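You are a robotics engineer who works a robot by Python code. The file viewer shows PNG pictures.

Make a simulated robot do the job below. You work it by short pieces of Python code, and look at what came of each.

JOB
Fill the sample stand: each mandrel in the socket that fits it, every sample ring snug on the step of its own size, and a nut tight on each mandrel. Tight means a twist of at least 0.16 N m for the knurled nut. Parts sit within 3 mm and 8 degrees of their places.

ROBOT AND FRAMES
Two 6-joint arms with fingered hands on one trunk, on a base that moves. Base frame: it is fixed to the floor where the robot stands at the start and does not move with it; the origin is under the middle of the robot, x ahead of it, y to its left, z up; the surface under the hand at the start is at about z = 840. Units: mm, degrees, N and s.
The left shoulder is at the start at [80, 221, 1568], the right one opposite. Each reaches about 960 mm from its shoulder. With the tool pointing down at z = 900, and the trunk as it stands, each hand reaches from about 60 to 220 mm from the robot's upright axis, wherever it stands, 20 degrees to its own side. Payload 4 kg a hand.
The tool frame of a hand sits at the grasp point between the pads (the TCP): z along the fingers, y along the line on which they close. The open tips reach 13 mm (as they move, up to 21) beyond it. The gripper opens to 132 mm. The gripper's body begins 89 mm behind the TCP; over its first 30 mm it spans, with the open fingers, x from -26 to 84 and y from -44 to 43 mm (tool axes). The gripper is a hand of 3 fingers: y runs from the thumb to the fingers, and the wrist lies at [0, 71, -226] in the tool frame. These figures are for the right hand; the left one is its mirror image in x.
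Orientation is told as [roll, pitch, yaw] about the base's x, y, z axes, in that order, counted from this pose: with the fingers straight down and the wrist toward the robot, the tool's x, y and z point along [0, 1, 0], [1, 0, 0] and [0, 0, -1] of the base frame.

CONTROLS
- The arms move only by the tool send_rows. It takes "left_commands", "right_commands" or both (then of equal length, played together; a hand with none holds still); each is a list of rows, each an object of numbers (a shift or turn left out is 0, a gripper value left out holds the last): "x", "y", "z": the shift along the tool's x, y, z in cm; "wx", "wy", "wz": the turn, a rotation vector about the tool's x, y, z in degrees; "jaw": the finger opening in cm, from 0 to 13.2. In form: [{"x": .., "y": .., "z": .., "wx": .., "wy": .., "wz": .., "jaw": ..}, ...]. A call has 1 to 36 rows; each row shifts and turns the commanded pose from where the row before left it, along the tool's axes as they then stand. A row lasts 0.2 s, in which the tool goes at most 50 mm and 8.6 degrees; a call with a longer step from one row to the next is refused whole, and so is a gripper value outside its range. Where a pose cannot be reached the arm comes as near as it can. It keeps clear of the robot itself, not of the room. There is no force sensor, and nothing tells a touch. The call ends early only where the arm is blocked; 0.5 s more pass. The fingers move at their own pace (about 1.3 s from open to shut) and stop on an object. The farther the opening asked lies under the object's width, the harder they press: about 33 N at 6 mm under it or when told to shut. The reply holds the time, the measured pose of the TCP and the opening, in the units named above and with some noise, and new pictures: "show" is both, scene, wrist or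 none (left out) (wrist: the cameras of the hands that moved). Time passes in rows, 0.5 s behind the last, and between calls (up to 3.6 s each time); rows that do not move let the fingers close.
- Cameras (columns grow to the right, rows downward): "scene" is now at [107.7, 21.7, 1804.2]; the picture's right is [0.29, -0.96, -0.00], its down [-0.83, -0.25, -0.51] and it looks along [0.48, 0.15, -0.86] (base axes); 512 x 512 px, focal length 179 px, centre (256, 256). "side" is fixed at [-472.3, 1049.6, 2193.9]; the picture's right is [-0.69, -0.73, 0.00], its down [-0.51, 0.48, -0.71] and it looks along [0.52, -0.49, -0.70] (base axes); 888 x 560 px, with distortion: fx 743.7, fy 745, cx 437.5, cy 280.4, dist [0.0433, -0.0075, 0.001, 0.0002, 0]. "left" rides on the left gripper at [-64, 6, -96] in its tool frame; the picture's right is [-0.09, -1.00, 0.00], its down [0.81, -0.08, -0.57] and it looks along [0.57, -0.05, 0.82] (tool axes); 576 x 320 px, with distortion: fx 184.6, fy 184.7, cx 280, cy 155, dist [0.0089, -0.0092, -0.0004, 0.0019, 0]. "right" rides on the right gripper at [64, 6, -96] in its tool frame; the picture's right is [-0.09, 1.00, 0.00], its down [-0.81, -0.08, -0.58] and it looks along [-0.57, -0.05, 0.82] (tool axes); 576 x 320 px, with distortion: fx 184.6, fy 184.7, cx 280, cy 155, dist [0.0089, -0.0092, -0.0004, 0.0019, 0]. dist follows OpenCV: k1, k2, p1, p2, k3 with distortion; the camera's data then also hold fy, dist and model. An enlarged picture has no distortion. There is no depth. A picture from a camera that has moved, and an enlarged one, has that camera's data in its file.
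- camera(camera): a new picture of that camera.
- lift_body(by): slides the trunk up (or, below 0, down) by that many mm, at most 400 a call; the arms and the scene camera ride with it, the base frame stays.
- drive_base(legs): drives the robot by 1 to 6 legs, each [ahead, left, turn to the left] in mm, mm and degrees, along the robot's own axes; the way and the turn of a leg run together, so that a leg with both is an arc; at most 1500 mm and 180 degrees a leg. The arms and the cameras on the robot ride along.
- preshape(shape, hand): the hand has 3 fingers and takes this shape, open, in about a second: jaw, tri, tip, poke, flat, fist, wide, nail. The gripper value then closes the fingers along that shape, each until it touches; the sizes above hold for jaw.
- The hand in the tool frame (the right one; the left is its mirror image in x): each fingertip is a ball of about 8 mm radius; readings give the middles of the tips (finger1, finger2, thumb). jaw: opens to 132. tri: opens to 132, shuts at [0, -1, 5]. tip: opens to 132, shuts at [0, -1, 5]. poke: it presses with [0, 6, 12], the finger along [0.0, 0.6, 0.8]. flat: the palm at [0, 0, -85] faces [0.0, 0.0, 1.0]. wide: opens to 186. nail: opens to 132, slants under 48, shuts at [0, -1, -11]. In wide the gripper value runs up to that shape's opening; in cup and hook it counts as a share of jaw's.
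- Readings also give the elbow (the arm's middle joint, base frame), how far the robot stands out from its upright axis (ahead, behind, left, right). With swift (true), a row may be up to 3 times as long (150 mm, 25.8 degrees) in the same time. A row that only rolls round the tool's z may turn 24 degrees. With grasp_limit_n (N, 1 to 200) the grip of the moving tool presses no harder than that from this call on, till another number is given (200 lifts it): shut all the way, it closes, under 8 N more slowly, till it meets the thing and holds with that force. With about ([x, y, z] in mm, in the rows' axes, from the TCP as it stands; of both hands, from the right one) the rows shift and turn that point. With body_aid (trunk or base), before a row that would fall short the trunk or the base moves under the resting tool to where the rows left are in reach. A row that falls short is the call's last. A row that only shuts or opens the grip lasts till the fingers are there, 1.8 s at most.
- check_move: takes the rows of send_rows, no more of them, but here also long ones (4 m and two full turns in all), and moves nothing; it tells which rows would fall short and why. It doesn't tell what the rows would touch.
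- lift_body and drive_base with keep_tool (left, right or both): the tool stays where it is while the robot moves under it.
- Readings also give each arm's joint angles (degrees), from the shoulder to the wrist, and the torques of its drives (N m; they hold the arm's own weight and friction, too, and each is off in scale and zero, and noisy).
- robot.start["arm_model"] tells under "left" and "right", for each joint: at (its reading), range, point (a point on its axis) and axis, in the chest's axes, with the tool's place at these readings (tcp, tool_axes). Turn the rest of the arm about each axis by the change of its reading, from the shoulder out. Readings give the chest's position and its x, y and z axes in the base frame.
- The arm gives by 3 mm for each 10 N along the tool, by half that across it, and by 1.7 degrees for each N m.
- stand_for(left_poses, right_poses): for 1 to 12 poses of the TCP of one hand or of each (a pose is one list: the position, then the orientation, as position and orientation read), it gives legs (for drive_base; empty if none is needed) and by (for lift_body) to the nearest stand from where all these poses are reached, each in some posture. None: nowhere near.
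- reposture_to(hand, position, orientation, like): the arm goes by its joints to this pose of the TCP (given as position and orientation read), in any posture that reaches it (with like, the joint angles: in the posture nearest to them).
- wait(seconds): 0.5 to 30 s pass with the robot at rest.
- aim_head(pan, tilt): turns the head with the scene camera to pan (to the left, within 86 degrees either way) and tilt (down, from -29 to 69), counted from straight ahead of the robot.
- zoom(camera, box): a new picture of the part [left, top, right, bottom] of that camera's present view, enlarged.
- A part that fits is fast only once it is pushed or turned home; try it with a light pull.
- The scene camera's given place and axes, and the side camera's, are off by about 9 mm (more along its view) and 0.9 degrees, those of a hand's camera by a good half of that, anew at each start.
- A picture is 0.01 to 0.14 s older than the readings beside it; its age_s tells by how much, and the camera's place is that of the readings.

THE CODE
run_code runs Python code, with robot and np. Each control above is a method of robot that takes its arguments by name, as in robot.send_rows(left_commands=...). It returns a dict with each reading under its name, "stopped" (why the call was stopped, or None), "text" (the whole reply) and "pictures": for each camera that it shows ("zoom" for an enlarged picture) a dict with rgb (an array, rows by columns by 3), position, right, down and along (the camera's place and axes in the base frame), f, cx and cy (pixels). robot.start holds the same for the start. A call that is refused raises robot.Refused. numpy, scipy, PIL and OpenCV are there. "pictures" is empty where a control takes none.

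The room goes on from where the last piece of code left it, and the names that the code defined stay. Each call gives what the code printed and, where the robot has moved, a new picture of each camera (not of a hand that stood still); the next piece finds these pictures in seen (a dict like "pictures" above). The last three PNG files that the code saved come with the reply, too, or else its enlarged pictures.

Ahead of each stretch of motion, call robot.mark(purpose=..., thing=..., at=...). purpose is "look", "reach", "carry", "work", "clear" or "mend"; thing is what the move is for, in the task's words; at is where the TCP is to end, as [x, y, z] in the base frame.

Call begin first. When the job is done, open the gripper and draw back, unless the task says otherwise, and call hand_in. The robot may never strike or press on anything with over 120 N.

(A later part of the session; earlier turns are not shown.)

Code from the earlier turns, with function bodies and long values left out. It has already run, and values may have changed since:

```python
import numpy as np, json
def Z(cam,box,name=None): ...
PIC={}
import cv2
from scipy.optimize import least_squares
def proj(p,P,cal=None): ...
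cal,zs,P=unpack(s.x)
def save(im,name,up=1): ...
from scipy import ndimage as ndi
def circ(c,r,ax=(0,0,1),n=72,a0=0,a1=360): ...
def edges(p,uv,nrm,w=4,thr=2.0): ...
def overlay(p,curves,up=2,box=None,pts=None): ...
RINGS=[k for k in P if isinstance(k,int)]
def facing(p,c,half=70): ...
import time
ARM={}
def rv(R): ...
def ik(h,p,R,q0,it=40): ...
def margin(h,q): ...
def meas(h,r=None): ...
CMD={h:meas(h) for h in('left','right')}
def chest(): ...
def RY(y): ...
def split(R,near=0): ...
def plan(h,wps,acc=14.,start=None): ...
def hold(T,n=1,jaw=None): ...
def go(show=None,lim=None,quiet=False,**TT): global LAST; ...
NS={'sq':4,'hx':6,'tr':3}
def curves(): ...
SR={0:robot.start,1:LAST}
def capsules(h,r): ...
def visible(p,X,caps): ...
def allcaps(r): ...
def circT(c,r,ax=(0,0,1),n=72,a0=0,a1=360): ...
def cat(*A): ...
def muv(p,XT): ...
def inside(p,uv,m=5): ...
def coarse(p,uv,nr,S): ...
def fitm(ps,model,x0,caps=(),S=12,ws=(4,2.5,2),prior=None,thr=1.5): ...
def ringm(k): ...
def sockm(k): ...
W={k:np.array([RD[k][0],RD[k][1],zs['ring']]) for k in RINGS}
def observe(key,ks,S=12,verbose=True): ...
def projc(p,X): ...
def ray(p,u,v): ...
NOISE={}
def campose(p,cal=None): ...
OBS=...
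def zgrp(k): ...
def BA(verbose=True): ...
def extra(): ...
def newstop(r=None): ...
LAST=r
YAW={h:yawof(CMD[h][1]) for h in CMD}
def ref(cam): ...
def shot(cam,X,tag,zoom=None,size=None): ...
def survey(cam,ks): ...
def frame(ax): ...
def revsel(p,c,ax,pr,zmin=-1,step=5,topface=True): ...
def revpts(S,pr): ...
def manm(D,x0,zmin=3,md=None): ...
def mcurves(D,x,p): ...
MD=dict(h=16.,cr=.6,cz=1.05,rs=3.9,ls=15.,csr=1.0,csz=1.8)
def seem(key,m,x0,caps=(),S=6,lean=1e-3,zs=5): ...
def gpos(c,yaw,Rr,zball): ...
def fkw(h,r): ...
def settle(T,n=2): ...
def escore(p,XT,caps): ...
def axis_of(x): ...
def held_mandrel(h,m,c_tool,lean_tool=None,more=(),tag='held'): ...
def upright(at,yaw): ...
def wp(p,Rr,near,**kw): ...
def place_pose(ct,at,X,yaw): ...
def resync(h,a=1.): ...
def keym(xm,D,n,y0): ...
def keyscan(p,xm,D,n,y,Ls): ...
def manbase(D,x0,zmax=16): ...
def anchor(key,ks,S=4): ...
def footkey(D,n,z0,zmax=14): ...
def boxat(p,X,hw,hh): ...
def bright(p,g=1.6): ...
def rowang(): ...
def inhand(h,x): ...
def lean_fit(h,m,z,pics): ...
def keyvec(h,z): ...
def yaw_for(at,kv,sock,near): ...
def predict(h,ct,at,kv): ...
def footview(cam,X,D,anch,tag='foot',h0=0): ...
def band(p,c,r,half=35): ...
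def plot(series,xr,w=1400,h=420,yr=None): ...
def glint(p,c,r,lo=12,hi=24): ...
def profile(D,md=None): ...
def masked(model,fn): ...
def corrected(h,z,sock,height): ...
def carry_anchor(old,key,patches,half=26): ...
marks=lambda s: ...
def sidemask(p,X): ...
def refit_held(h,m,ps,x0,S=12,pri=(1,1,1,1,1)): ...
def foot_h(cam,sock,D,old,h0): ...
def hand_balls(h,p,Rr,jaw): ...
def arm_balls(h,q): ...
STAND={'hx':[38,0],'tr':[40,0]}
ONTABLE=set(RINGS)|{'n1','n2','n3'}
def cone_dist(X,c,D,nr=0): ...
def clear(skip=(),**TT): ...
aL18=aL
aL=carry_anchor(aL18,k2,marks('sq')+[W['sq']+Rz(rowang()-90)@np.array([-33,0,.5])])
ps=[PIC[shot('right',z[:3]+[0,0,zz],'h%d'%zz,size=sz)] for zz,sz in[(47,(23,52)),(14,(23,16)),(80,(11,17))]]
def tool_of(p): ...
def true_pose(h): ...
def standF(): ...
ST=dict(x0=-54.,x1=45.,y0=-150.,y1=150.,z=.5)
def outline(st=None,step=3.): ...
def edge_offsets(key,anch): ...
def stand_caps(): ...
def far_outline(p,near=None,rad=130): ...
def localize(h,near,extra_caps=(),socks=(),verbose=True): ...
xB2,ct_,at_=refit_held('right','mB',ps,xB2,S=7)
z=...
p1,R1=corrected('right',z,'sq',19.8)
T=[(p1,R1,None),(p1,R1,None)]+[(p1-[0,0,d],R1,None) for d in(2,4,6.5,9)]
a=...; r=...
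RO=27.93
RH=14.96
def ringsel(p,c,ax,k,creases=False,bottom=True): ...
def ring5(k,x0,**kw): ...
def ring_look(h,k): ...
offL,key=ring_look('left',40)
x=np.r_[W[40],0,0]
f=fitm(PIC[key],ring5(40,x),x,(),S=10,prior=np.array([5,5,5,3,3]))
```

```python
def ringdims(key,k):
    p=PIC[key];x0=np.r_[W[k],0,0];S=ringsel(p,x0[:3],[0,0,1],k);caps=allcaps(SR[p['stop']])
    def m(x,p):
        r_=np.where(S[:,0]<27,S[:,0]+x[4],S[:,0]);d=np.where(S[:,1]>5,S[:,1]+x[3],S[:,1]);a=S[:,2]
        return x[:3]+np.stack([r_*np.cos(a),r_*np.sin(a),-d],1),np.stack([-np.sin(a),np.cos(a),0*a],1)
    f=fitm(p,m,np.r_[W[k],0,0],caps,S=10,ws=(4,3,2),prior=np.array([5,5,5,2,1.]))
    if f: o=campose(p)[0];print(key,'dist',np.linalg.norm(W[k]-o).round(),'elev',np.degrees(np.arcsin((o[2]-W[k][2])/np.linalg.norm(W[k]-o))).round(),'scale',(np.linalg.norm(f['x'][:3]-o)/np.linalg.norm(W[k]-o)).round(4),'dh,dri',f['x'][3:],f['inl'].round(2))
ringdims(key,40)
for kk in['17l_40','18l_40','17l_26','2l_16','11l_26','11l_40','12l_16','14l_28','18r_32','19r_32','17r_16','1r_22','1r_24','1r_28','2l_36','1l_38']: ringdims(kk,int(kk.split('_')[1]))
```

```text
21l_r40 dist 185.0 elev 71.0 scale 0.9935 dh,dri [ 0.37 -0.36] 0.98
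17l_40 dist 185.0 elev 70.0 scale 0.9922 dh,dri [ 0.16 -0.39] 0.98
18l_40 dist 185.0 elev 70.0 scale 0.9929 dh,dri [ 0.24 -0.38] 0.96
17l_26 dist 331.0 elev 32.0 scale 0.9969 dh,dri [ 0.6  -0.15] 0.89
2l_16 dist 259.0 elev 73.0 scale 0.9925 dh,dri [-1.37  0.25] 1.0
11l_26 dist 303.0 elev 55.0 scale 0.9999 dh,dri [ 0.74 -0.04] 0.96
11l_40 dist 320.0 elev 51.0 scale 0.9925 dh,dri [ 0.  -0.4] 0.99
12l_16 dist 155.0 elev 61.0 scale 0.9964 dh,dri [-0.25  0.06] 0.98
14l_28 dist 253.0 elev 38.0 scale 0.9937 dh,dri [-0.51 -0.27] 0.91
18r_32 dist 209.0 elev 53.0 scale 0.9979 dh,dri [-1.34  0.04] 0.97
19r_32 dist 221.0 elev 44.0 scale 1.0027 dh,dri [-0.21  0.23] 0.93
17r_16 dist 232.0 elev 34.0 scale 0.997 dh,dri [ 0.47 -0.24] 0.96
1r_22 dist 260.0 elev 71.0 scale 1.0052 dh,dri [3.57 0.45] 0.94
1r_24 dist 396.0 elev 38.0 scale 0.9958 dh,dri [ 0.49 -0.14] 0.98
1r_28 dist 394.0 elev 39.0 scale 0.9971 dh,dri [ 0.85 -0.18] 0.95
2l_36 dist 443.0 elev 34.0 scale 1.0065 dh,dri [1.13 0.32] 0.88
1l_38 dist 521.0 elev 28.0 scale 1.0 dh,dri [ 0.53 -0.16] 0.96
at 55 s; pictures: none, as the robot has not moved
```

```python
RO=28.0;RH=15.2
def ringsel(p,c,ax,k,creases=False,bottom=True):
    F=frame(ax);o=F.T@(campose(p)[0]-c);a0=np.arctan2(o[1],o[0]);d=np.hypot(o[0],o[1]);ri=k/2+.15;S=[]
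    for a in np.radians(np.arange(0,360,3)):
        f_=np.cos(a-a0)*d-RO
        if f_<-3 or creases: S.append((RO-.2,.2,a))
        if f_>3 and bottom: S.append((RO-.2,RH-.2,a))
    for a in np.radians(np.arange(0,360,max(3,120/ri/1.5))):
        f_=np.cos(a-a0)*d-ri
        if f_>3 or creases: S.append((ri+.2,.2,a))
    return np.array(S)
GR=np.array([0,.2,-.2])   # ring's top centre in the tool frame as the fingers close
def grasp_rows(h,k,off,jaw=44):
    p0,Rr=CMD[h];y=split(Rr,YAW[h])[0];g=W[k]-RY(y)@GR-off
    T=plan(h,[dict(p=g+[0,0,18],yaw=y,tilt=(0,0),v=30,b=10),dict(p=g,v=14)],acc=12)
    return T+hold(T[-1],1)+hold(T[-1],3,jaw),g
Tl,g=grasp_rows('left',40,offL)
Tl+=plan('left',[dict(d=[0,0,45],v=25)],start=Tl[-1][:2])
pH,RP=CMD['right'];pH=pH+[0,0,5]
Tr=[(pH,RP,None),(pH,RP,60)]+hold((pH,RP),1)
Tr+=plan('right',[dict(d=[0,0,92],v=35,b=18),dict(p=[455,60,985],yaw=-122,tilt=(0,0),b=60,jaw=76),dict(p=[*W[42][:2],915],yaw=-125,tilt=(0,0))],start=(pH,RP))
o=clear(skip=[('left',40),('right','sq')],left=Tl,right=Tr);print(g,len(Tl),len(Tr))
assert min(v[0] for k,v in o.items() if 'ik' not in k)>8 and o['right ik'][0]<1 and o['left ik'][0]<1
robot.mark(purpose='reach',thing='ring 40',at=g.tolist())
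r=go(left=settle(Tl),right=settle(Tr));newstop();print(r['left_fingertips']);ONTABLE.discard(40)
def held_ring(h,k,ct=None,at=None,caps=(),pri=(1.5,1.5,1.5,1,2.5),S=16,more=()):
    p0=ref(h);t,Rr=tool_of(p0);sx=1 if h=='right' else -1
    ct=np.array([0,.2,-2.]) if ct is None else np.array(ct);at=np.array([0,2.]) if at is None else np.array(at)
    def toX(a):
        ax=Rr@np.r_[np.radians(a[3:5]),-1];return np.r_[t+Rr@a[:3],np.degrees(ax[:2]/ax[2])]
    a=np.r_[ct,at];key=shot(h,toX(a)[:3]-[0,0,6],'held%d'%k,size=(31,9));ps=[PIC[key]]+list(more);caps=capsules(h,LAST)+list(caps);a0=a.copy()
    mm=ring5(k,toX(a));f=fitm(ps,lambda b,p:mm(toX(b),p),a,caps,S=S,ws=(5,3,2),prior=np.array(pri)*.25)
    a=f['x'];x=toX(a);print('held',k,'tool',a,'inl',f['inl'].round(2),'n',f['n'],'lean',x[3:])
    return x,a,key,f
x,a,key,f=held_ring('left',40)
k3=shot('side',x[:3],'ring',zoom=6);k6=shot('scene',x[:3],'ring',zoom=6)
save(np.vstack([overlay(bright(PIC[key]),[ring5(40,x)(x,PIC[key])[0]],2.5),np.hstack([overlay(bright(p),[ring5(40,x)(x,p)[0]],up,box=boxat(p,x[:3]-[0,0,8],hw,hw)) for p,up,hw in[(PIC[k3],4,90),(PIC[k6],8,45)]])]),'m')
```

```text
20 rows {'left ik': (np.float64(0.0), np.float64(43.6)), 'right ik': (np.float64(0.0), np.float64(16.5)), 'l-parts': (38.8, 5), 'r-hx': (18.0, 7), 'r-tr': (20.0, 10), 'r-parts': (49.6, 19), 'r-stand': (15.4, 1)}
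[578.22 496.89 854.71] 13 20
t 60.6 left [579.1 496.  898.2] off [ 0.88 -0.89 -1.51] [-0.07  0.07  0.1 ] w 47.9
t 60.6 right [ 478.6 -131.4  914.9] off [ 1.13  0.68 -0.1 ] [ 0.07 -0.42  0.1 ] w 74.5
[[-11.6, 33.2, 5.0], [12.2, 34.2, 5.0], [-0.2, -31.4, 2.7]]
held 40 tool [ 2.51  1.89 -0.95  0.46  0.96] inl 0.94 n 142 lean [-1.1   0.51]
at 61 s; pictures: scene, right, left, side, m.png
```

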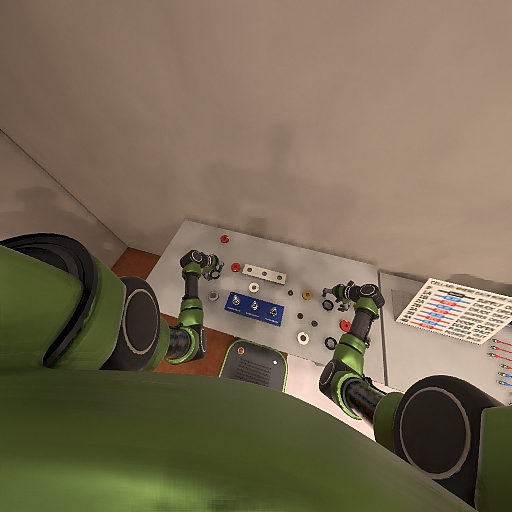

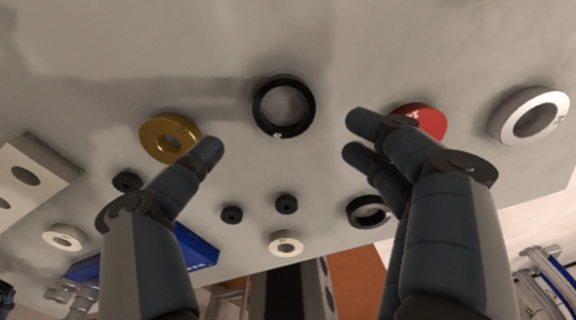

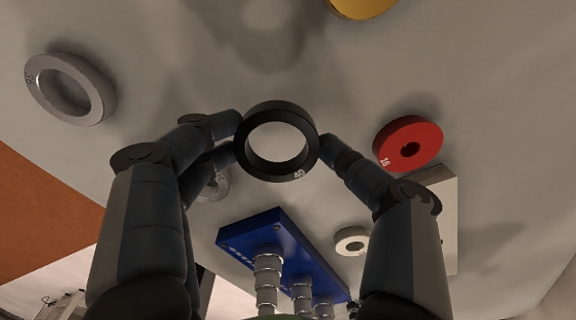

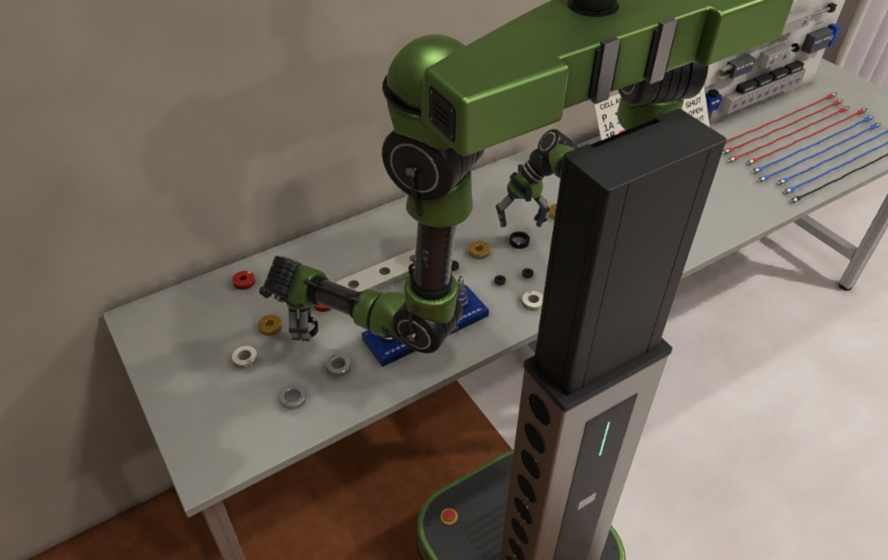

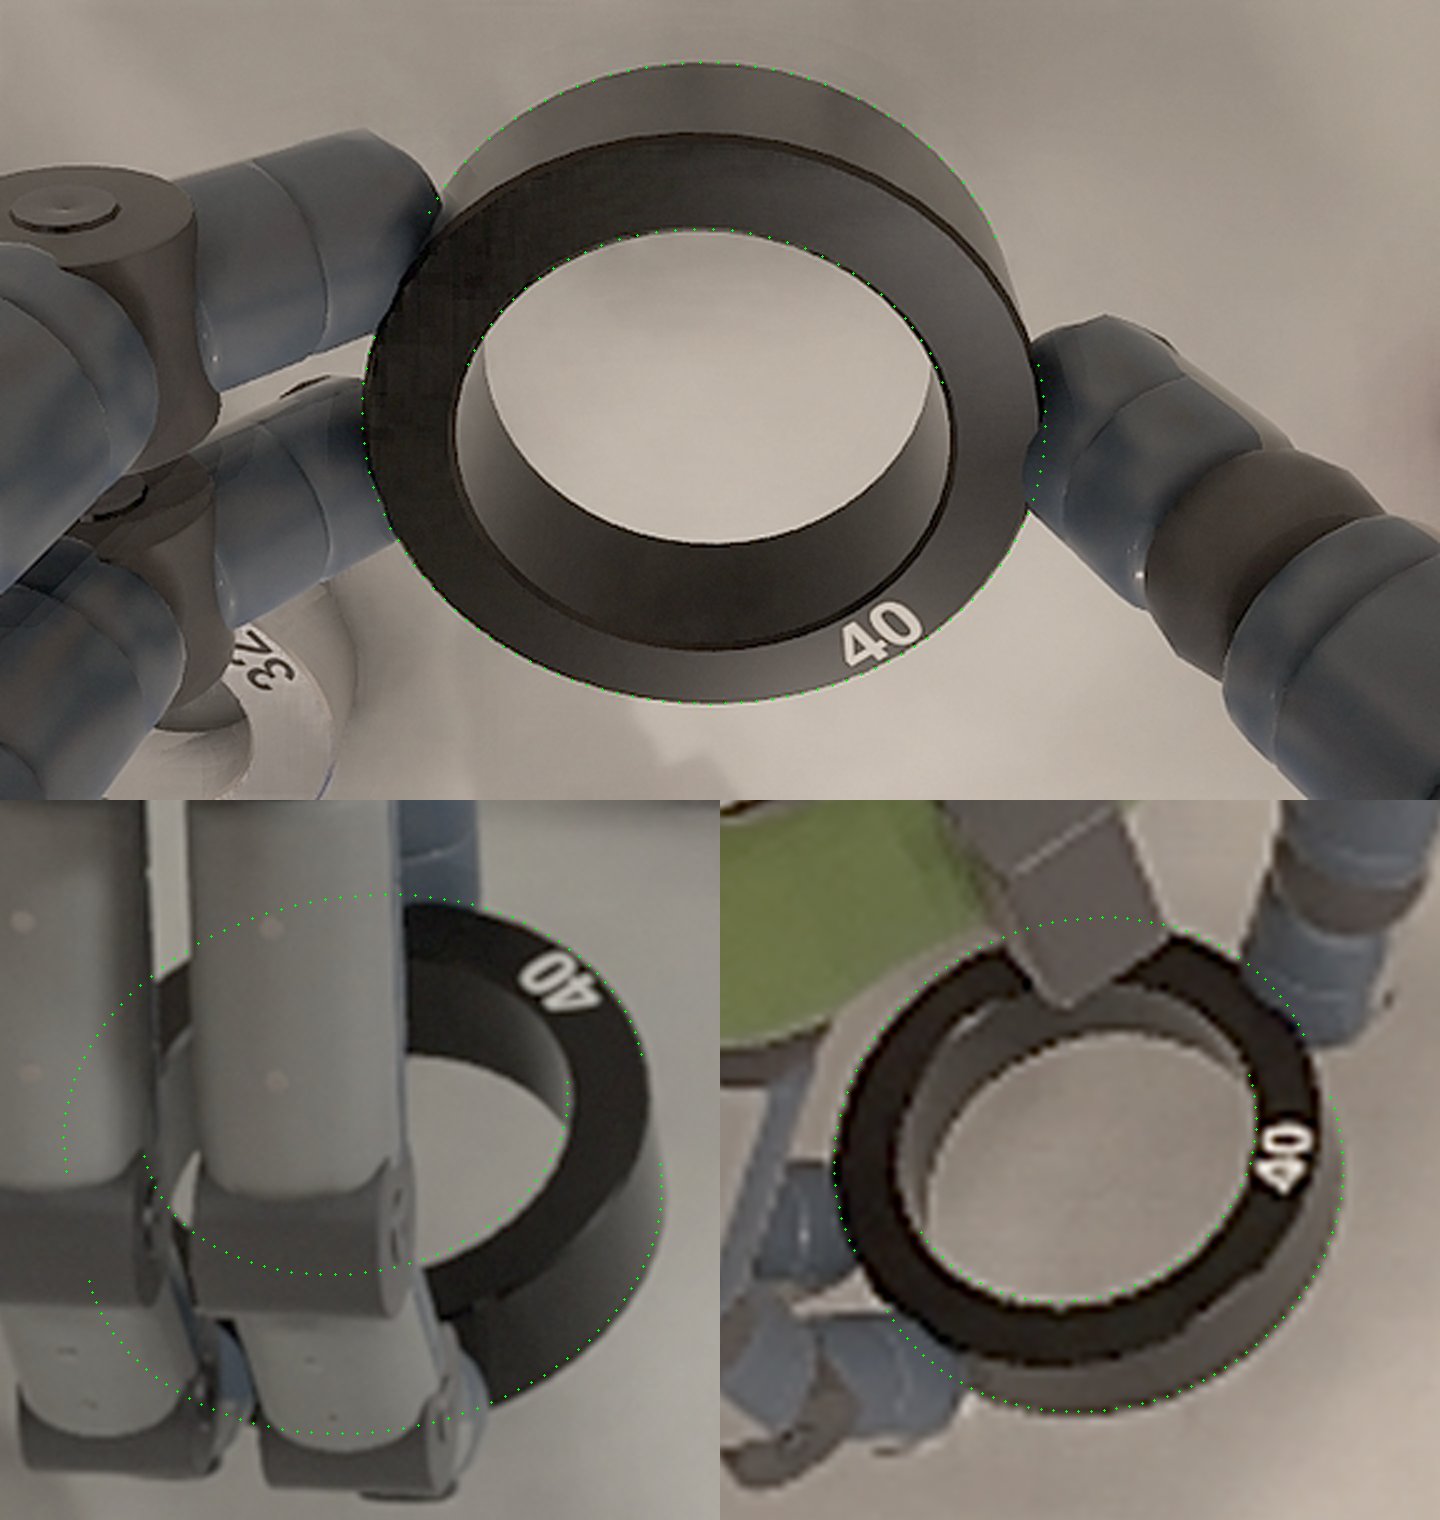

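```python
SOCK={k:s for s,D in dict(sq=42,hx=38,tr=40).items() for k in range(D,D-25,-6)}
LEVEL={k:(STAND[s][0]-k)//6 for k,s in SOCK.items()}
def seat_z(k): return W[SOCK[k]][2]+(16*LEVEL[k]+.1 if LEVEL[k] else .5)   # height of the seated ring's underside
def tool_axis(a): v=np.r_[np.radians(a[3:5]),-1];return v/np.linalg.norm(v)
def carry_rows(h,k,a,yaw,off,start,lift=0,gap=19):
    s=SOCK[k];zt=W[s][2]+16*(LEVEL[k]+1)+gap+15
    p,Rr=place_pose(np.array(a[:3]),tool_axis(a),[W[s][0],W[s][1],zt],yaw);p=p-off
    p0=start[0];top=max(993-off[2],p[2]);d=(p-p0)*[1,1,0];L=np.linalg.norm(d);u=d/L
    # first place on the way that comes within 125 mm of a mandrel
    ss=np.arange(0,L,5.);near=[q for q in ss if min(np.linalg.norm((p0+u*q-W[m])[:2]) for m in NS)<125];s1=max(near[0],0) if near else L*.6
    y0=split(start[1],YAW[h])[0];w=[]
    if lift: w.append(dict(d=[0,0,lift],v=30,b=lift*.6))
    if s1>25: w.append(dict(p=np.r_[(p0+u*s1)[:2],top],yaw=y0+(yaw-y0)*s1/L,b=35))
    else: w.append(dict(p=np.r_[p0[:2],top],b=28))
    if top-p[2]>3: w+=[wp(np.r_[p[:2],top],Rr,yaw,b=min(17,top-p[2])),wp(p,Rr,yaw,v=26)]
    else: w.append(wp(p,Rr,yaw))
    return plan(h,w,start=start),p
def ring_clear(h,k,a,T):
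    out=1e9
    for p,Rr,_ in T:
        c=p+Rr@np.array(a[:3]);X=np.vstack([circ(c-[0,0,dz],r_,n=16) for dz in(0,15) for r_ in(28,k/2)])
        for s,(D,nr) in STAND.items():
            if s!=SOCK[k] or np.linalg.norm((c-W[s])[:2])>5: out=min(out,cone_dist(X,W[s],D,nr).min())
    return round(out,1)
def upper(D,x0,zmin):
    return manm(D,x0,zmin=zmin)
def seat_look(h,k,a0=None,show=True):
    s=SOCK[k];D=STAND[s][0];t,Rr=true_pose(h);c=t+Rr@(np.array([0,1,-1.]) if a0 is None else a0[:3])
    localize(h,W[s],[(c-[0,0,8],c-[0,0,7],33)])
    mc=[(W[s]+[0,0,zz],W[s]+[0,0,zz+12],np.interp(zz,*profile(D).T[::-1])+2) for zz in np.arange(c[2]-W[s][2],90,12)]
    x,a,key,f=held_ring(h,k,None if a0 is None else a0[:3],None if a0 is None else a0[3:],caps=mc)
    ims=[overlay(bright(PIC[key]),[ring5(k,x)(x,PIC[key])[0]],1.5)];xm=np.r_[MP[s],0,0];zmin=x[2]-W[s][2]+3;fm=None
    if zmin<84:
        hh=(95-zmin)/2;km=shot(h,W[s]+[0,0,zmin+hh],'top',size=(np.interp(zmin,*profile(D).T[::-1])+4,hh+2))
        fm=fitm(PIC[km],upper(D,xm,zmin),xm,capsules(h,LAST),S=10,ws=(3,2,2),prior=np.array([3,3,.03,1e-3,1e-3]))
        if fm:
            print('mandrel seen at',fm['x'][:3]-MP[s],'inl',fm['inl'].round(2),'n',fm['n']);ims.append(overlay(bright(PIC[km]),[upper(D,xm,zmin)(fm['x'],PIC[km])[0]],1.5))
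    if show: save(np.hstack(ims),'m')
    bot=x[:3]-15*axis_of(x);print('ring underside from socket',bot-W[s])
    return x,a,f,fm
MP={s:W[s].copy() for s in NS}
off=true_pose('left')[0]-CMD['left'][0];print(off)
T,p=carry_rows('left',40,a,95,off*[.5,1,1],CMD['left']);o=clear(left=T);print(ring_clear('left',40,a,T))
assert min(v[0] for k,v in o.items() if 'ik' not in k)>8 and o['left ik'][0]<1 and ring_clear('left',40,a,T)>8
robot.mark(purpose='carry',thing='ring 40',at=p.tolist())
r=go(left=settle(T));newstop();print(r['left_fingertips'])
x,a,f,fm=seat_look('left',40,a)
```

```text
[ 1.18 -1.15 -0.82]
15 rows {'left ik': (np.float64(0.0), np.float64(31.2)), 'l-hx': (23.5, 8), 'l-tr': (8.3, 14), 'l-sq': (31.4, 6), 'l-stand': (35.3, 14)}
22.2
t 64.2 left [410.3 158.1 911.8] off [ 0.98 -1.95 -1.24] [-0.05 -0.07  0.3 ] w 47.8
[[-11.9, 31.5, 4.8], [11.5, 34.1, 5.5], [0.3, -31.4, 3.8]]
localize left [-0.04 -0.24  0.15  0.02 -0.04  0.05] prior [0.02 0.01 0.02] edges 17 rings 0 rms mm 0.02
held 40 tool [ 2.56  1.67 -0.72  0.31  1.32] inl 0.93 n 120 lean [0.09 0.45]
mandrel seen at [ 1.22  0.31 -0.01] inl 0.69 n 114
ring underside from socket [ 0.24 -1.4  34.46]
at 64 s; pictures: scene, left, side, m.png
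```

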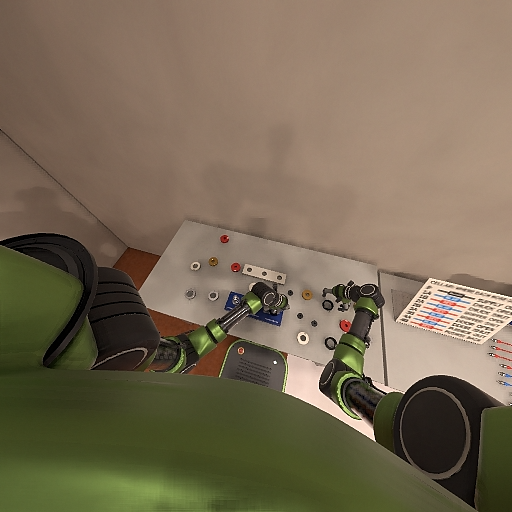

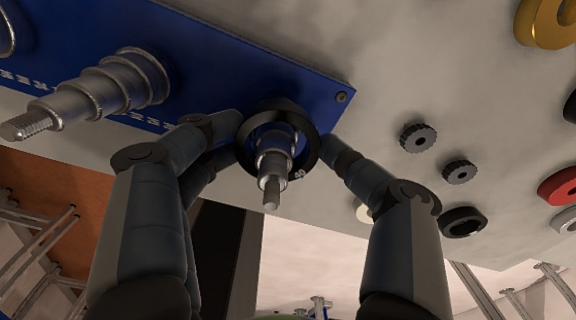

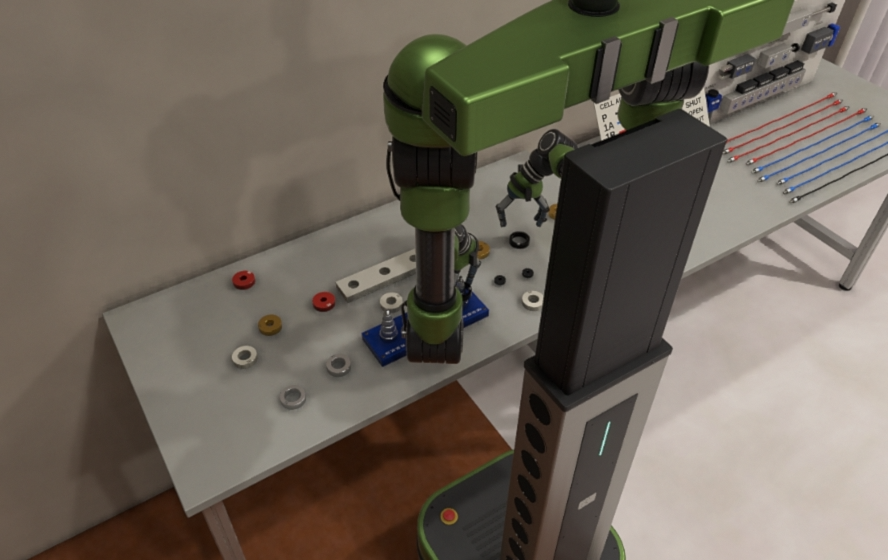

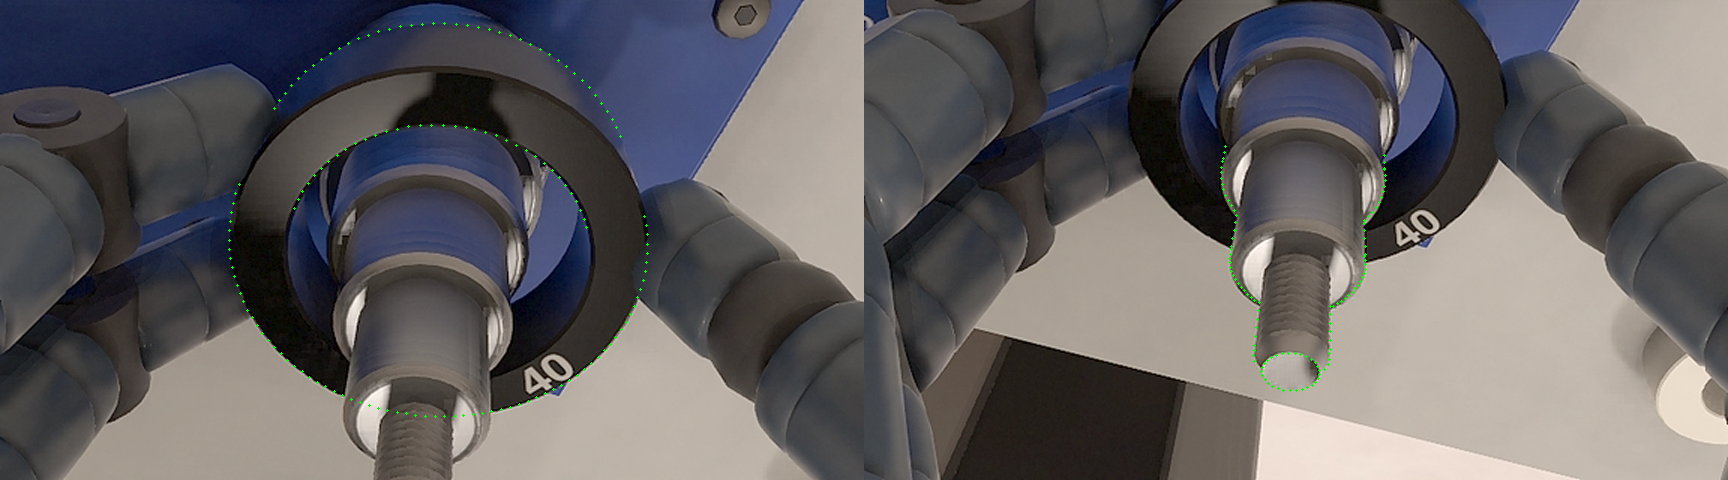

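```python
ks=shot('side',W['sq']+[0,0,45],'man',zoom=6);kc=shot('scene',W['sq']+[0,0,45],'man',zoom=6);kl=shot('left',W['hx']+[0,0,50],'hx',size=(22,50))
def mdf(x): return dict(MD,h=x[5],ls=x[6])
for kk,s,an in[(ks,'sq',None),('12r_mC','hx',None),(kl,'hx',None)]:
    D=STAND[s][0];x0=np.r_[W[s],0,0,16,14.7]
    f=fitm(PIC[kk],manm(D,x0[:5],zmin=-1,md=mdf),x0,allcaps(SR[PIC[kk]['stop']]),S=5,ws=(3,2,2),prior=np.array([.05,.05,2,1e-3,1e-3,.3,1]));print(kk,f['x'][:3]-W[s],f['x'][5:],'top',(f['x'][2]-W[s][2]+5*f['x'][5]+f['x'][6]).round(2),f['inl'].round(2),f['n'])
x0=np.r_[W['sq'],0,0,16,14.7];f=fitm([PIC[ks],PIC[kc]],manm(42,x0[:5],zmin=-1,md=mdf),x0,(),S=3,ws=(3,2,2),prior=np.array([1,1,2,1e-3,1e-3,.3,1]));print('side+scene',f['x'][:3]-W['sq'],f['x'][5:],f['inl'].round(2))
def prof_feats(p,c,D):
    out=[]
    for i in range(5):
        r_=D/2-3*i-.1;a0,a1=facing(p,c,20);zz=np.arange(16*i+11,16*i+20,.1);g=cv2.cvtColor(p['rgb'],cv2.COLOR_RGB2GRAY).astype(float)
        v=np.array([ndi.map_coordinates(g,proj(p,circ(c+[0,0,q],r_,n=30,a0=a0,a1=a1))[:,::-1].T,order=1).mean() for q in zz]);out.append(zz[v.argmax()].round(1))
    return out
print('glints',prof_feats(PIC[ks],W['sq'],42))
km='%dl_top'%max(SR)
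f=fitm(PIC[km],upper(40,np.r_[W['tr'],0,0],52),np.r_[W['tr'],0,0],capsules('left',LAST),S=10,ws=(3,2,2),prior=np.array([3,3,3,1e-3,1e-3]));print('free z',f['x'][:3]-W['tr'],f['inl'])
x0=np.r_[W['sq'],0,0]
save(np.hstack([overlay(bright(PIC[ks]),[manm(42,x0,zmin=-1)(x0,PIC[ks])[0]],3,box=boxat(PIC[ks],W['sq']+[0,0,45],80,133))[:798],overlay(bright(PIC[kl]),[manm(38,np.r_[W['hx'],0,0],zmin=-1)(np.r_[W['hx'],0,0],PIC[kl])[0]],2.5)[:798]]),'m')
```

```text
23s_man [ 0.14  0.19 -1.52] [16.35 13.95] top 94.17 0.79 222
12r_mC [ 0.   -0.01 -1.33] [16.21 14.7 ] top 94.4 0.87 176
23l_hx [-0.27 -0.15 -0.98] [15.96 14.42] top 93.24 0.82 233
side+scene [ 0.32  0.4  -1.29] [16.31 13.86] 0.87
glints [np.float64(16.9), np.float64(32.9), np.float64(49.0), np.float64(65.0), np.float64(81.0)]
free z [ 0.44  0.22 -0.72] 0.7522123893805309
at 64 s; pictures: m.png
```

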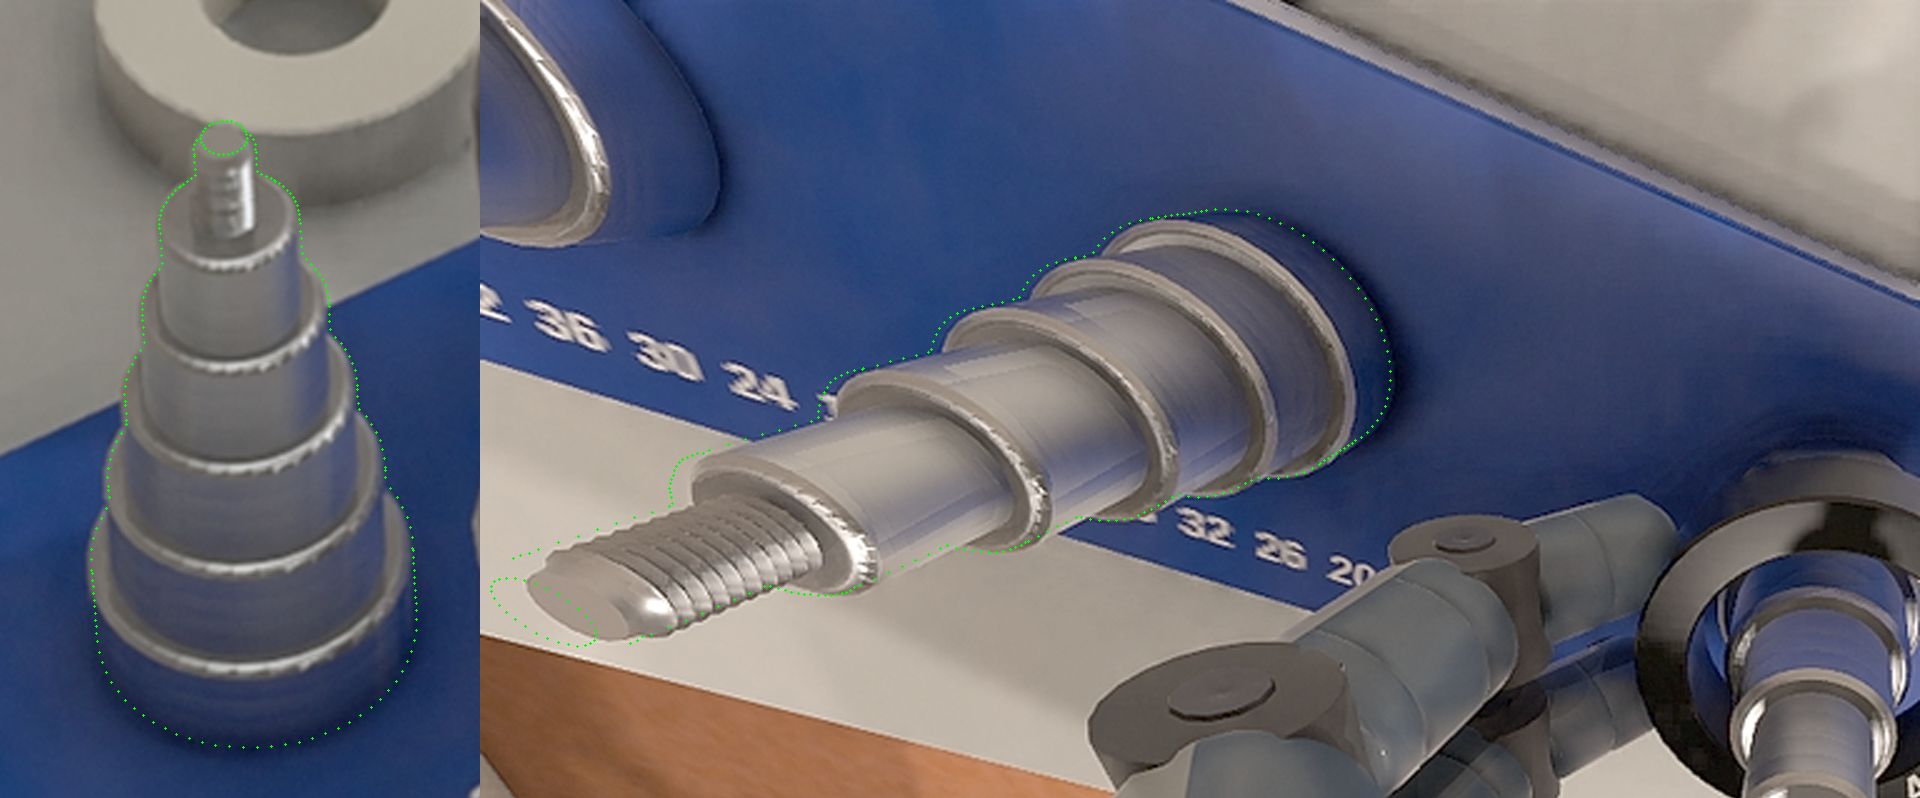

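```python
MD.update(h=16.02,ls=14.25)
MOFF={s:np.zeros(2) for s in NS};MHIST={s:[] for s in NS}
def mpos(s): return W[s]+np.r_[MOFF[s],0]
def stack_caps(s):
    D,nr=STAND[s];C=[(W[s]+[0,0,zz],W[s]+[0,0,zz+10],np.interp(zz,*profile(D).T[::-1])+2.5) for zz in np.arange(max(4,16*nr),90,11)]
    return C
def cyl_free(p,X,c,ax,rad,hgt):
    """points whose line of sight misses the cylinder with top centre c"""
    o=campose(p)[0];F=frame(ax);A=(X-c)@F;b=F.T@(o-c);ok=np.ones(len(X),bool)
    for z_ in np.linspace(-hgt,0,6):
        t=(z_-b[2])/(A[:,2]-b[2]);q=b[:2]+t[:,None]*(A[:,:2]-b[:2]);ok&=~((t<.999)&(t>0)&(np.hypot(q[:,0],q[:,1])<rad))
    return ok
def stacks_free(p,X,but=None):
    ok=np.ones(len(X),bool)
    for s,(D,nr) in STAND.items():
        if s!=but:
            ok&=visible(p,X,stack_caps(s))
            if nr: ok&=cyl_free(p,X,W[s]+[0,0,16*nr-1],[0,0,1],30,16*nr-1)
    return ok
def stack_model(p,s):
    """contours of a mandrel above its rings, and of the top ring"""
    D,nr=STAND[s];c=W[s];S=revsel(p,c,[0,0,1],profile(D),max(3,16*nr+2));X,T=revpts(S,profile(D));X=X+c;A=[(X,T)]
    if nr:
        x=np.r_[c+[0,0,16*(nr-1)+(15.1 if nr>1 else 15.5)],0,0];Y,U=ring5(D-6*(nr-1),x,creases=True,bottom=False)(x,p)
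        k=(np.linalg.norm((Y-c)[:,:2],axis=1)>26)&visible(p,Y,stack_caps(s));A.append((Y[k],U[k]))
    return cat(*A)
def localize(h,s0,held=None,verbose=True,maxd=330):
    """held: (top centre, axis, radius, height) of a part in the hand"""
    p0=ref(h);i=p0['stop'];caps=allcaps(LAST);L=[]
    a_,A=tool_of(dict(p0,stop=None));b_,B=meas(h);mean=np.r_[(b_-a_)/2,np.degrees(rv(B@A.T))/2];sg=np.r_[[.55]*3,[.07]*3];NOISE[(h,i)]=mean
    o,Rc=campose(p0)
    def usable(X,but=None):
        ok=(((X-o)@Rc)[:,2]>15)&inside(p0,proj(p0,X),3)&visible(p0,X,caps)&stacks_free(p0,X,but)
        if held is not None: ok&=cyl_free(p0,X,held[0],held[1],held[2]+1.5,held[3])
        return ok
    def cover(X,tag,zmax=6):
        uv=proj(p0,X);lo,hi=uv.min(0)-5,uv.max(0)+5;zm=float(np.clip(min(576/(hi-lo)[0],320/(hi-lo)[1]),1.5,zmax));c=(lo+hi)/2;w,hh=288/zm,160/zm
        c=np.clip(c,[w,hh],[576-w,320-hh]);p=Z(h,[c[0]-w,c[1]-hh,c[0]+w,c[1]+hh]);p.update(cam=h,stop=i);PIC['%d%s_%s'%(i,h[0],tag)]=p;return p
    for s in NS:
        if np.linalg.norm(W[s]+[0,0,50]-o)>maxd: continue
        X,T=stack_model(p0,s);ok=usable(X,s)
        if ok.sum()>=25: L.append(dict(p=cover(X[ok],'M'+s),X=X[ok],T=T[ok],s=s))
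    X,T=far_outline(p0,W[s0],170);ok=usable(X);X,T=X[ok],T[ok];left=np.ones(len(X),bool);ne=0
    while left.sum()>3 and ne<3:
        uv=proj(p0,X);cnt=[(left&(abs(uv-q)<[80,44]).all(1)).sum() if l else 0 for q,l in zip(uv,left)];j=int(np.argmax(cnt))
        if cnt[j]<4:break
        m=left&(abs(uv-uv[j])<[80,44]).all(1);left&=~m;L.append(dict(p=cover(X[m],'E%d'%ne,3.5),X=X[m],T=T[m],s=None));ne+=1
    for k in sorted(ONTABLE&set(RINGS),key=lambda k:np.linalg.norm(W[k]-o))[:3]:
        x=np.r_[W[k],0,0];X,T=ring5(k,x,creases=True,bottom=False)(x,p0);ok=usable(X)
        if ok.mean()>.7 and np.linalg.norm(W[k]-o)<300: L.append(dict(p=cover(X[ok],'R%d'%k),X=X[ok],T=T[ok],s=None,ring=k))
    ss=[l['s'] for l in L if l['s']];x=np.r_[mean,np.concatenate([MOFF[s] for s in ss]) if ss else []];x0=x.copy();sig=np.r_[sg,np.concatenate([[.22 if MHIST[s] else .3]*2 for s in ss]) if ss else []]
    pts=lambda l,x:l['X']+(np.r_[x[6+2*ss.index(l['s']):][:2],0] if l['s'] else 0)
    for it,w in enumerate((4,3,2)):
        NOISE[(h,i)]=x[:6]
        for l in L:
            p=l['p'];X=pts(l,x);uv,nr=muv(p,(X,l['T']));ins=inside(p,uv);oo,RR=campose(p);l['mm']=((X-oo)@RR)[:,2]/p['f'];line=not l['s'] and 'ring' not in l
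            sh=coarse(p,uv[ins],nr[ins],int(np.clip(2.2/np.median(l['mm']),6,22))) if it==0 and not line else 0
            l['e'],ok,g=edges(p,uv+sh,nr,9 if line and it==0 else w,1.2);l['ok']=ok&ins;l['nr']=nr;l['w']=np.ones(l['ok'].sum())
            l['sc']=np.sqrt((1 if line else 3 if 'ring' in l else 6)/max(l['ok'].sum(),1))/(.25 if 'ring' in l else .17)
        def rs(x):
            NOISE[(h,i)]=x[:6];return [(((proj(l['p'],pts(l,x))-l['e'])*l['nr']).sum(1)*l['mm'])[l['ok']] for l in L]
        for rep in range(3):
            sol=least_squares(lambda x:np.concatenate([r_*l['w']*l['sc'] for r_,l in zip(rs(x),L)]+[(x-x0)/sig]),x,method='lm');x=sol.x
            for r_,l in zip(rs(x),L): l['w']=1/np.sqrt(1+(r_/(.45 if it==0 else .25))**2);l['med']=np.median(abs(r_)) if len(r_) else np.nan
    NOISE[(h,i)]=x[:6];sd=np.sqrt(np.diag(np.linalg.inv(sol.jac.T@sol.jac)))
    M={s:x[6+2*j:8+2*j] for j,s in enumerate(ss)}
    if verbose: print('localize',h,x[:6],'sd',sd[:3],{s:v.round(2).tolist() for s,v in M.items()},[(l['s'] or l.get('ring','E'),int(l['ok'].sum()),round(float(l['med']),2)) for l in L])
    return M,L
def learn(M):
    for s,v in M.items(): MHIST[s].append(v);MOFF[s]=np.mean(MHIST[s][-4:],0)
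def seat_look(h,k,a0=None,name='m'):
    s=SOCK[k];D=STAND[s][0];t,Rr=true_pose(h);c=t+Rr@(np.array([0,1,-1.]) if a0 is None else a0[:3])
    mc=[q for q in stack_caps(s) if q[1][2]>c[2]]
    x,a,key,f=held_ring(h,k,None if a0 is None else a0[:3],None if a0 is None else a0[3:],caps=mc)
    M,L=localize(h,s,(x[:3],axis_of(x),28,15))
    t,Rr=true_pose(h);ax=Rr@tool_axis(a);x=np.r_[t+Rr@a[:3],np.degrees(ax[:2]/ax[2])]
    m=W[s]+np.r_[M.get(s,MOFF[s]),0];bot=x[:3]-15*axis_of(x);print('ring underside from mandrel',bot-m,'lean',x[3:])
    ims=[overlay(bright(PIC[key]),[ring5(k,x)(x,PIC[key])[0]],1)]+[overlay(bright(l['p']),[l['X']+(np.r_[M[l['s']],0] if l['s'] else 0)],1) for l in L[:5]]
    ims+=[ims[0]*0]*(6-len(ims));ims=[cv2.resize(q,(576,320)) for q in ims]
    if name: save(np.vstack([np.hstack(ims[:3]),np.hstack(ims[3:])]),name)
    return x,a,f,m,M
t0=time.time();x,a,f,m,M=seat_look('left',40,a);print(time.time()-t0)
```

```text
held 40 tool [ 2.57  1.67 -0.66  0.18  1.4 ] inl 0.94 n 123 lean [0.21 0.55]
code18:29: RuntimeWarning: Mean of empty slice.
  sc=np.sqrt(np.minimum(g,25)).mean(0);j,i=np.unravel_index(sc.argmax(),sc.shape);return np.array([d[i],d[j]],float)
numpy/_core/_methods.py:136: RuntimeWarning: invalid value encountered in divide
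  ret = um.true_divide(
localize left [ 0.24 -0.06  0.8   0.04 -0.07  0.03] sd [0.24 0.16 0.2 ] {'sq': [0.0, 0.0], 'hx': [0.06, -0.25], 'tr': [0.18, 0.32]} [('sq', 0, nan), ('hx', 178, 0.09), ('tr', 113, 0.07), ('E', 12, 0.03), ('E', 9, 0.17)]
ring underside from mandrel [ 0.31 -1.56 35.05] lean [0.18 0.53]
6.585020542144775
at 64 s; pictures: m.png
```

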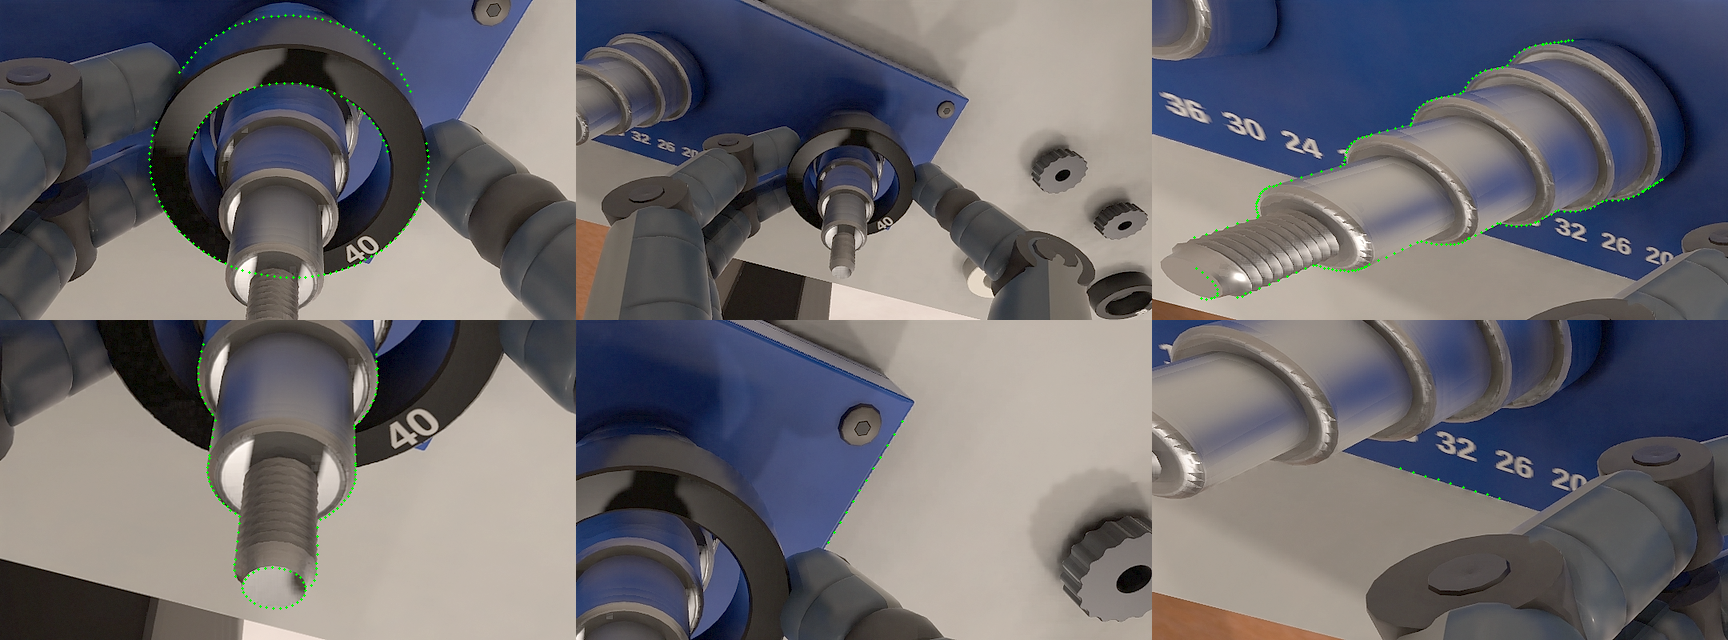

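```python
_inside=inside
def projc(p,X):
    x=X[:,0]/X[:,2];y=X[:,1]/X[:,2]
    if 'dist' in p:
        k1,k2,p1,p2,k3=p['dist'];r2=np.minimum(x*x+y*y,4.);g=1+k1*r2+k2*r2*r2
        x,y=x*g+2*p1*x*y+p2*(r2+2*x*x),y*g+p1*(r2+2*y*y)+2*p2*x*y
    return np.stack([p['f']*x+p['cx']-.5,p.get('fy',p['f'])*y+p['cy']-.5],-1)
def aligned(h,x,m,gain=1.):
    """commanded pose that levels the held part (top centre and lean x) over m, at its present height"""
    ax=axis_of(x);Dm=cv2.Rodrigues(gain*np.cross(ax,[0,0,1.]))[0];t=true_pose(h)[0];c=x[:3]-7.5*ax
    p,Rr=CMD[h];return p+(np.r_[m[:2],c[2]]+Dm@(t-c)-t),Dm@Rr,c[2]-7.5
M.pop('sq');learn(M)
p1,R1,zb=aligned('left',x,m);print(p1-CMD['left'][0],zb-W['tr'][2])
at_h=lambda hh:(p1+[0,0,W['tr'][2]+hh-zb],R1,None)
robot.mark(purpose='carry',thing='ring 40',at=at_h(.5)[0].tolist())
tq0=np.array(LAST['left_joint torques'])
r=go(left=[at_h(hh) for hh in(32,26,21,18.5,16.5,14.5,12,9)]);newstop();print(r['left_fingertips'],np.array(r['left_joint torques'])-tq0)
x2,a2,f,m2,M2=seat_look('left',40,a)
```

```text
[-0.36  1.43 -0.  ] 35.05425908043378
t 66.2 left [410.4 158.8 886.7] off [ 1.43 -2.68 -0.28] [-0.06 -0.14  0.3 ] w 47.8
[[-11.9, 31.5, 4.8], [11.5, 34.1, 5.5], [0.3, -31.4, 3.8]] [ 1.21  0.98 -0.04  0.05 -0.22  0.24 -0.1 ]
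held 40 tool [ 2.65  1.56 -0.54 -0.31  1.31] inl 0.84 n 108 lean [ 0.29 -0.08]
localize left [ 0.28  0.    0.13 -0.02  0.03 -0.03] sd [0.21 0.12 0.15] {'hx': [0.12, -0.3], 'tr': [0.28, 0.36]} [('hx', 123, 0.07), ('tr', 169, 0.08), ('E', 18, 0.06), ('E', 9, 0.04), ('E', 5, 0.19)]
ring underside from mandrel [0.32 0.19 9.25] lean [ 0.32 -0.06]
at 66 s; pictures: scene, left, side, m.png
```

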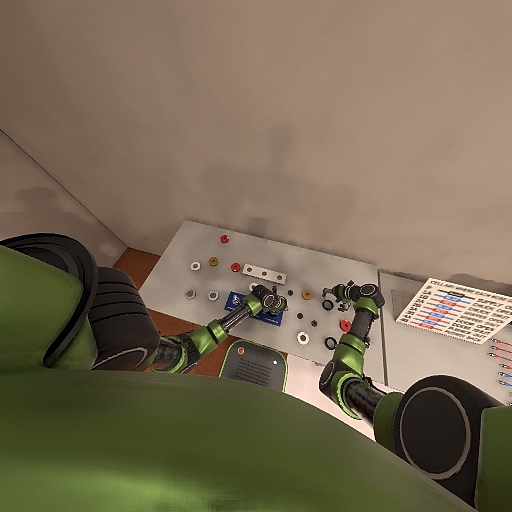

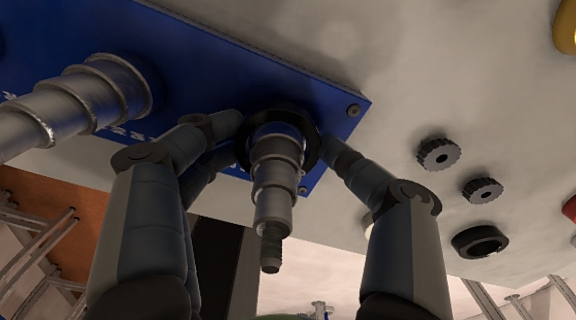

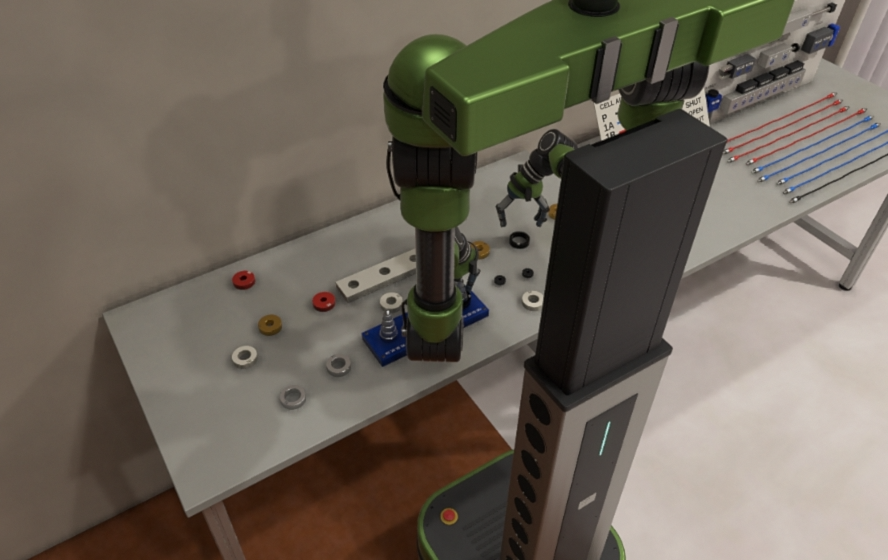

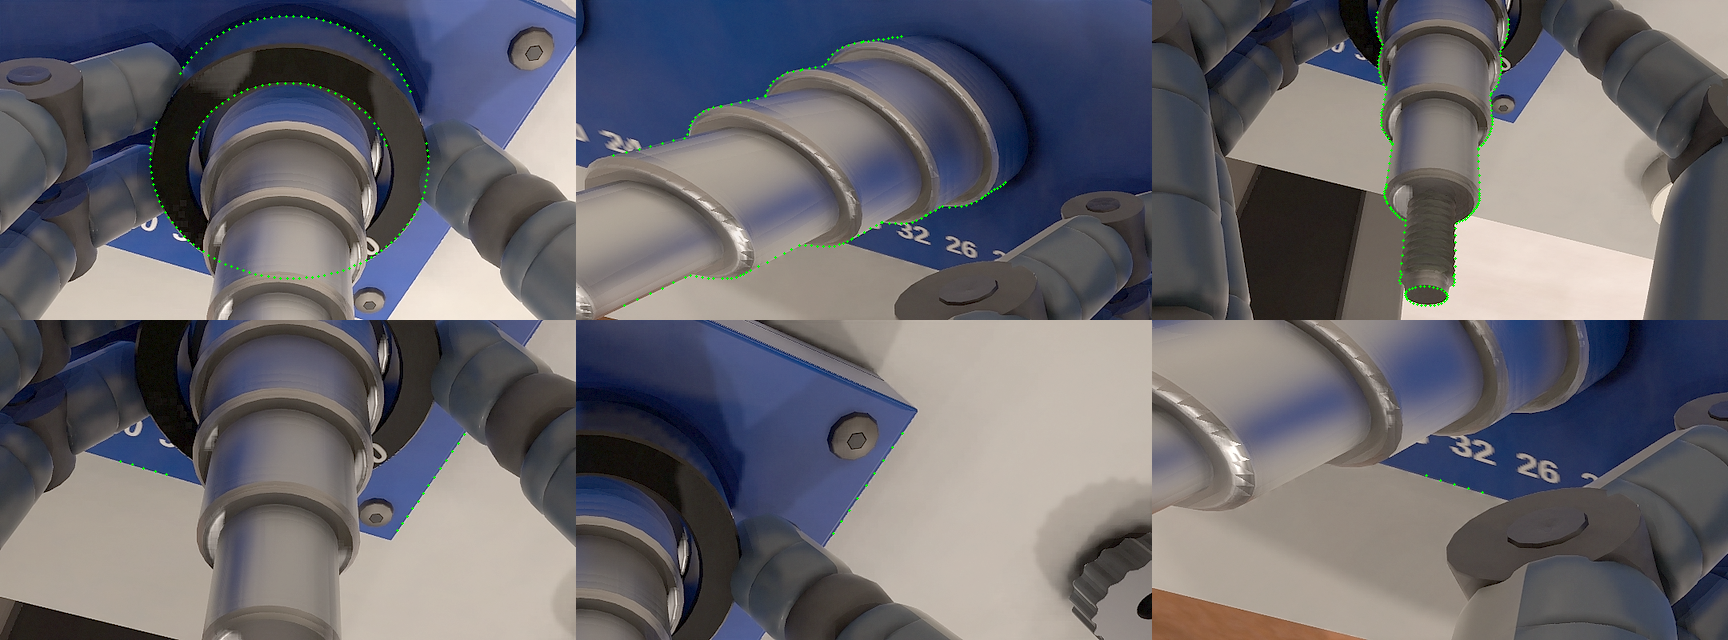

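```python
learn(M2)
robot.mark(purpose='work',thing='press ring 40 home',at=at_h(.5)[0].tolist())
r=go(left=[at_h(hh) for hh in(6,3,0,-3,-6,-6)]);newstop();print(r['left_fingertips'],np.array(r['left_joint torques'])-tq0)
x2,a2,f,m2,M2=seat_look('left',40,a)
```

```text
t 67.7 left [411.7 157.7 877.2] off [ 2.73 -3.78  5.22] [-0.54 -0.39  0.29] w 48.4
[[-12.0, 32.3, 5.1], [11.6, 33.4, 6.0], [0.1, -30.5, 3.4]] [-0.19 -2.69  0.03 -3.7  -0.58 -0.03 -0.06]
held 40 tool [ 2.82  2.26 -0.65 -0.1   1.19] inl 0.87 n 93 lean [0.09 0.39]
localize left [ 0.56 -0.52  0.96  0.03 -0.09 -0.04] sd [0.2  0.12 0.13] {'hx': [0.13, -0.29], 'tr': [0.35, 0.29]} [('hx', 108, 0.06), ('tr', 194, 0.1), ('E', 17, 0.02), ('E', 5, 0.17), ('E', 4, 0.02)]
ring underside from mandrel [ 0.19 -0.29  0.78] lean [-0.    0.35]
at 68 s; pictures: scene, left, side, m.png
```

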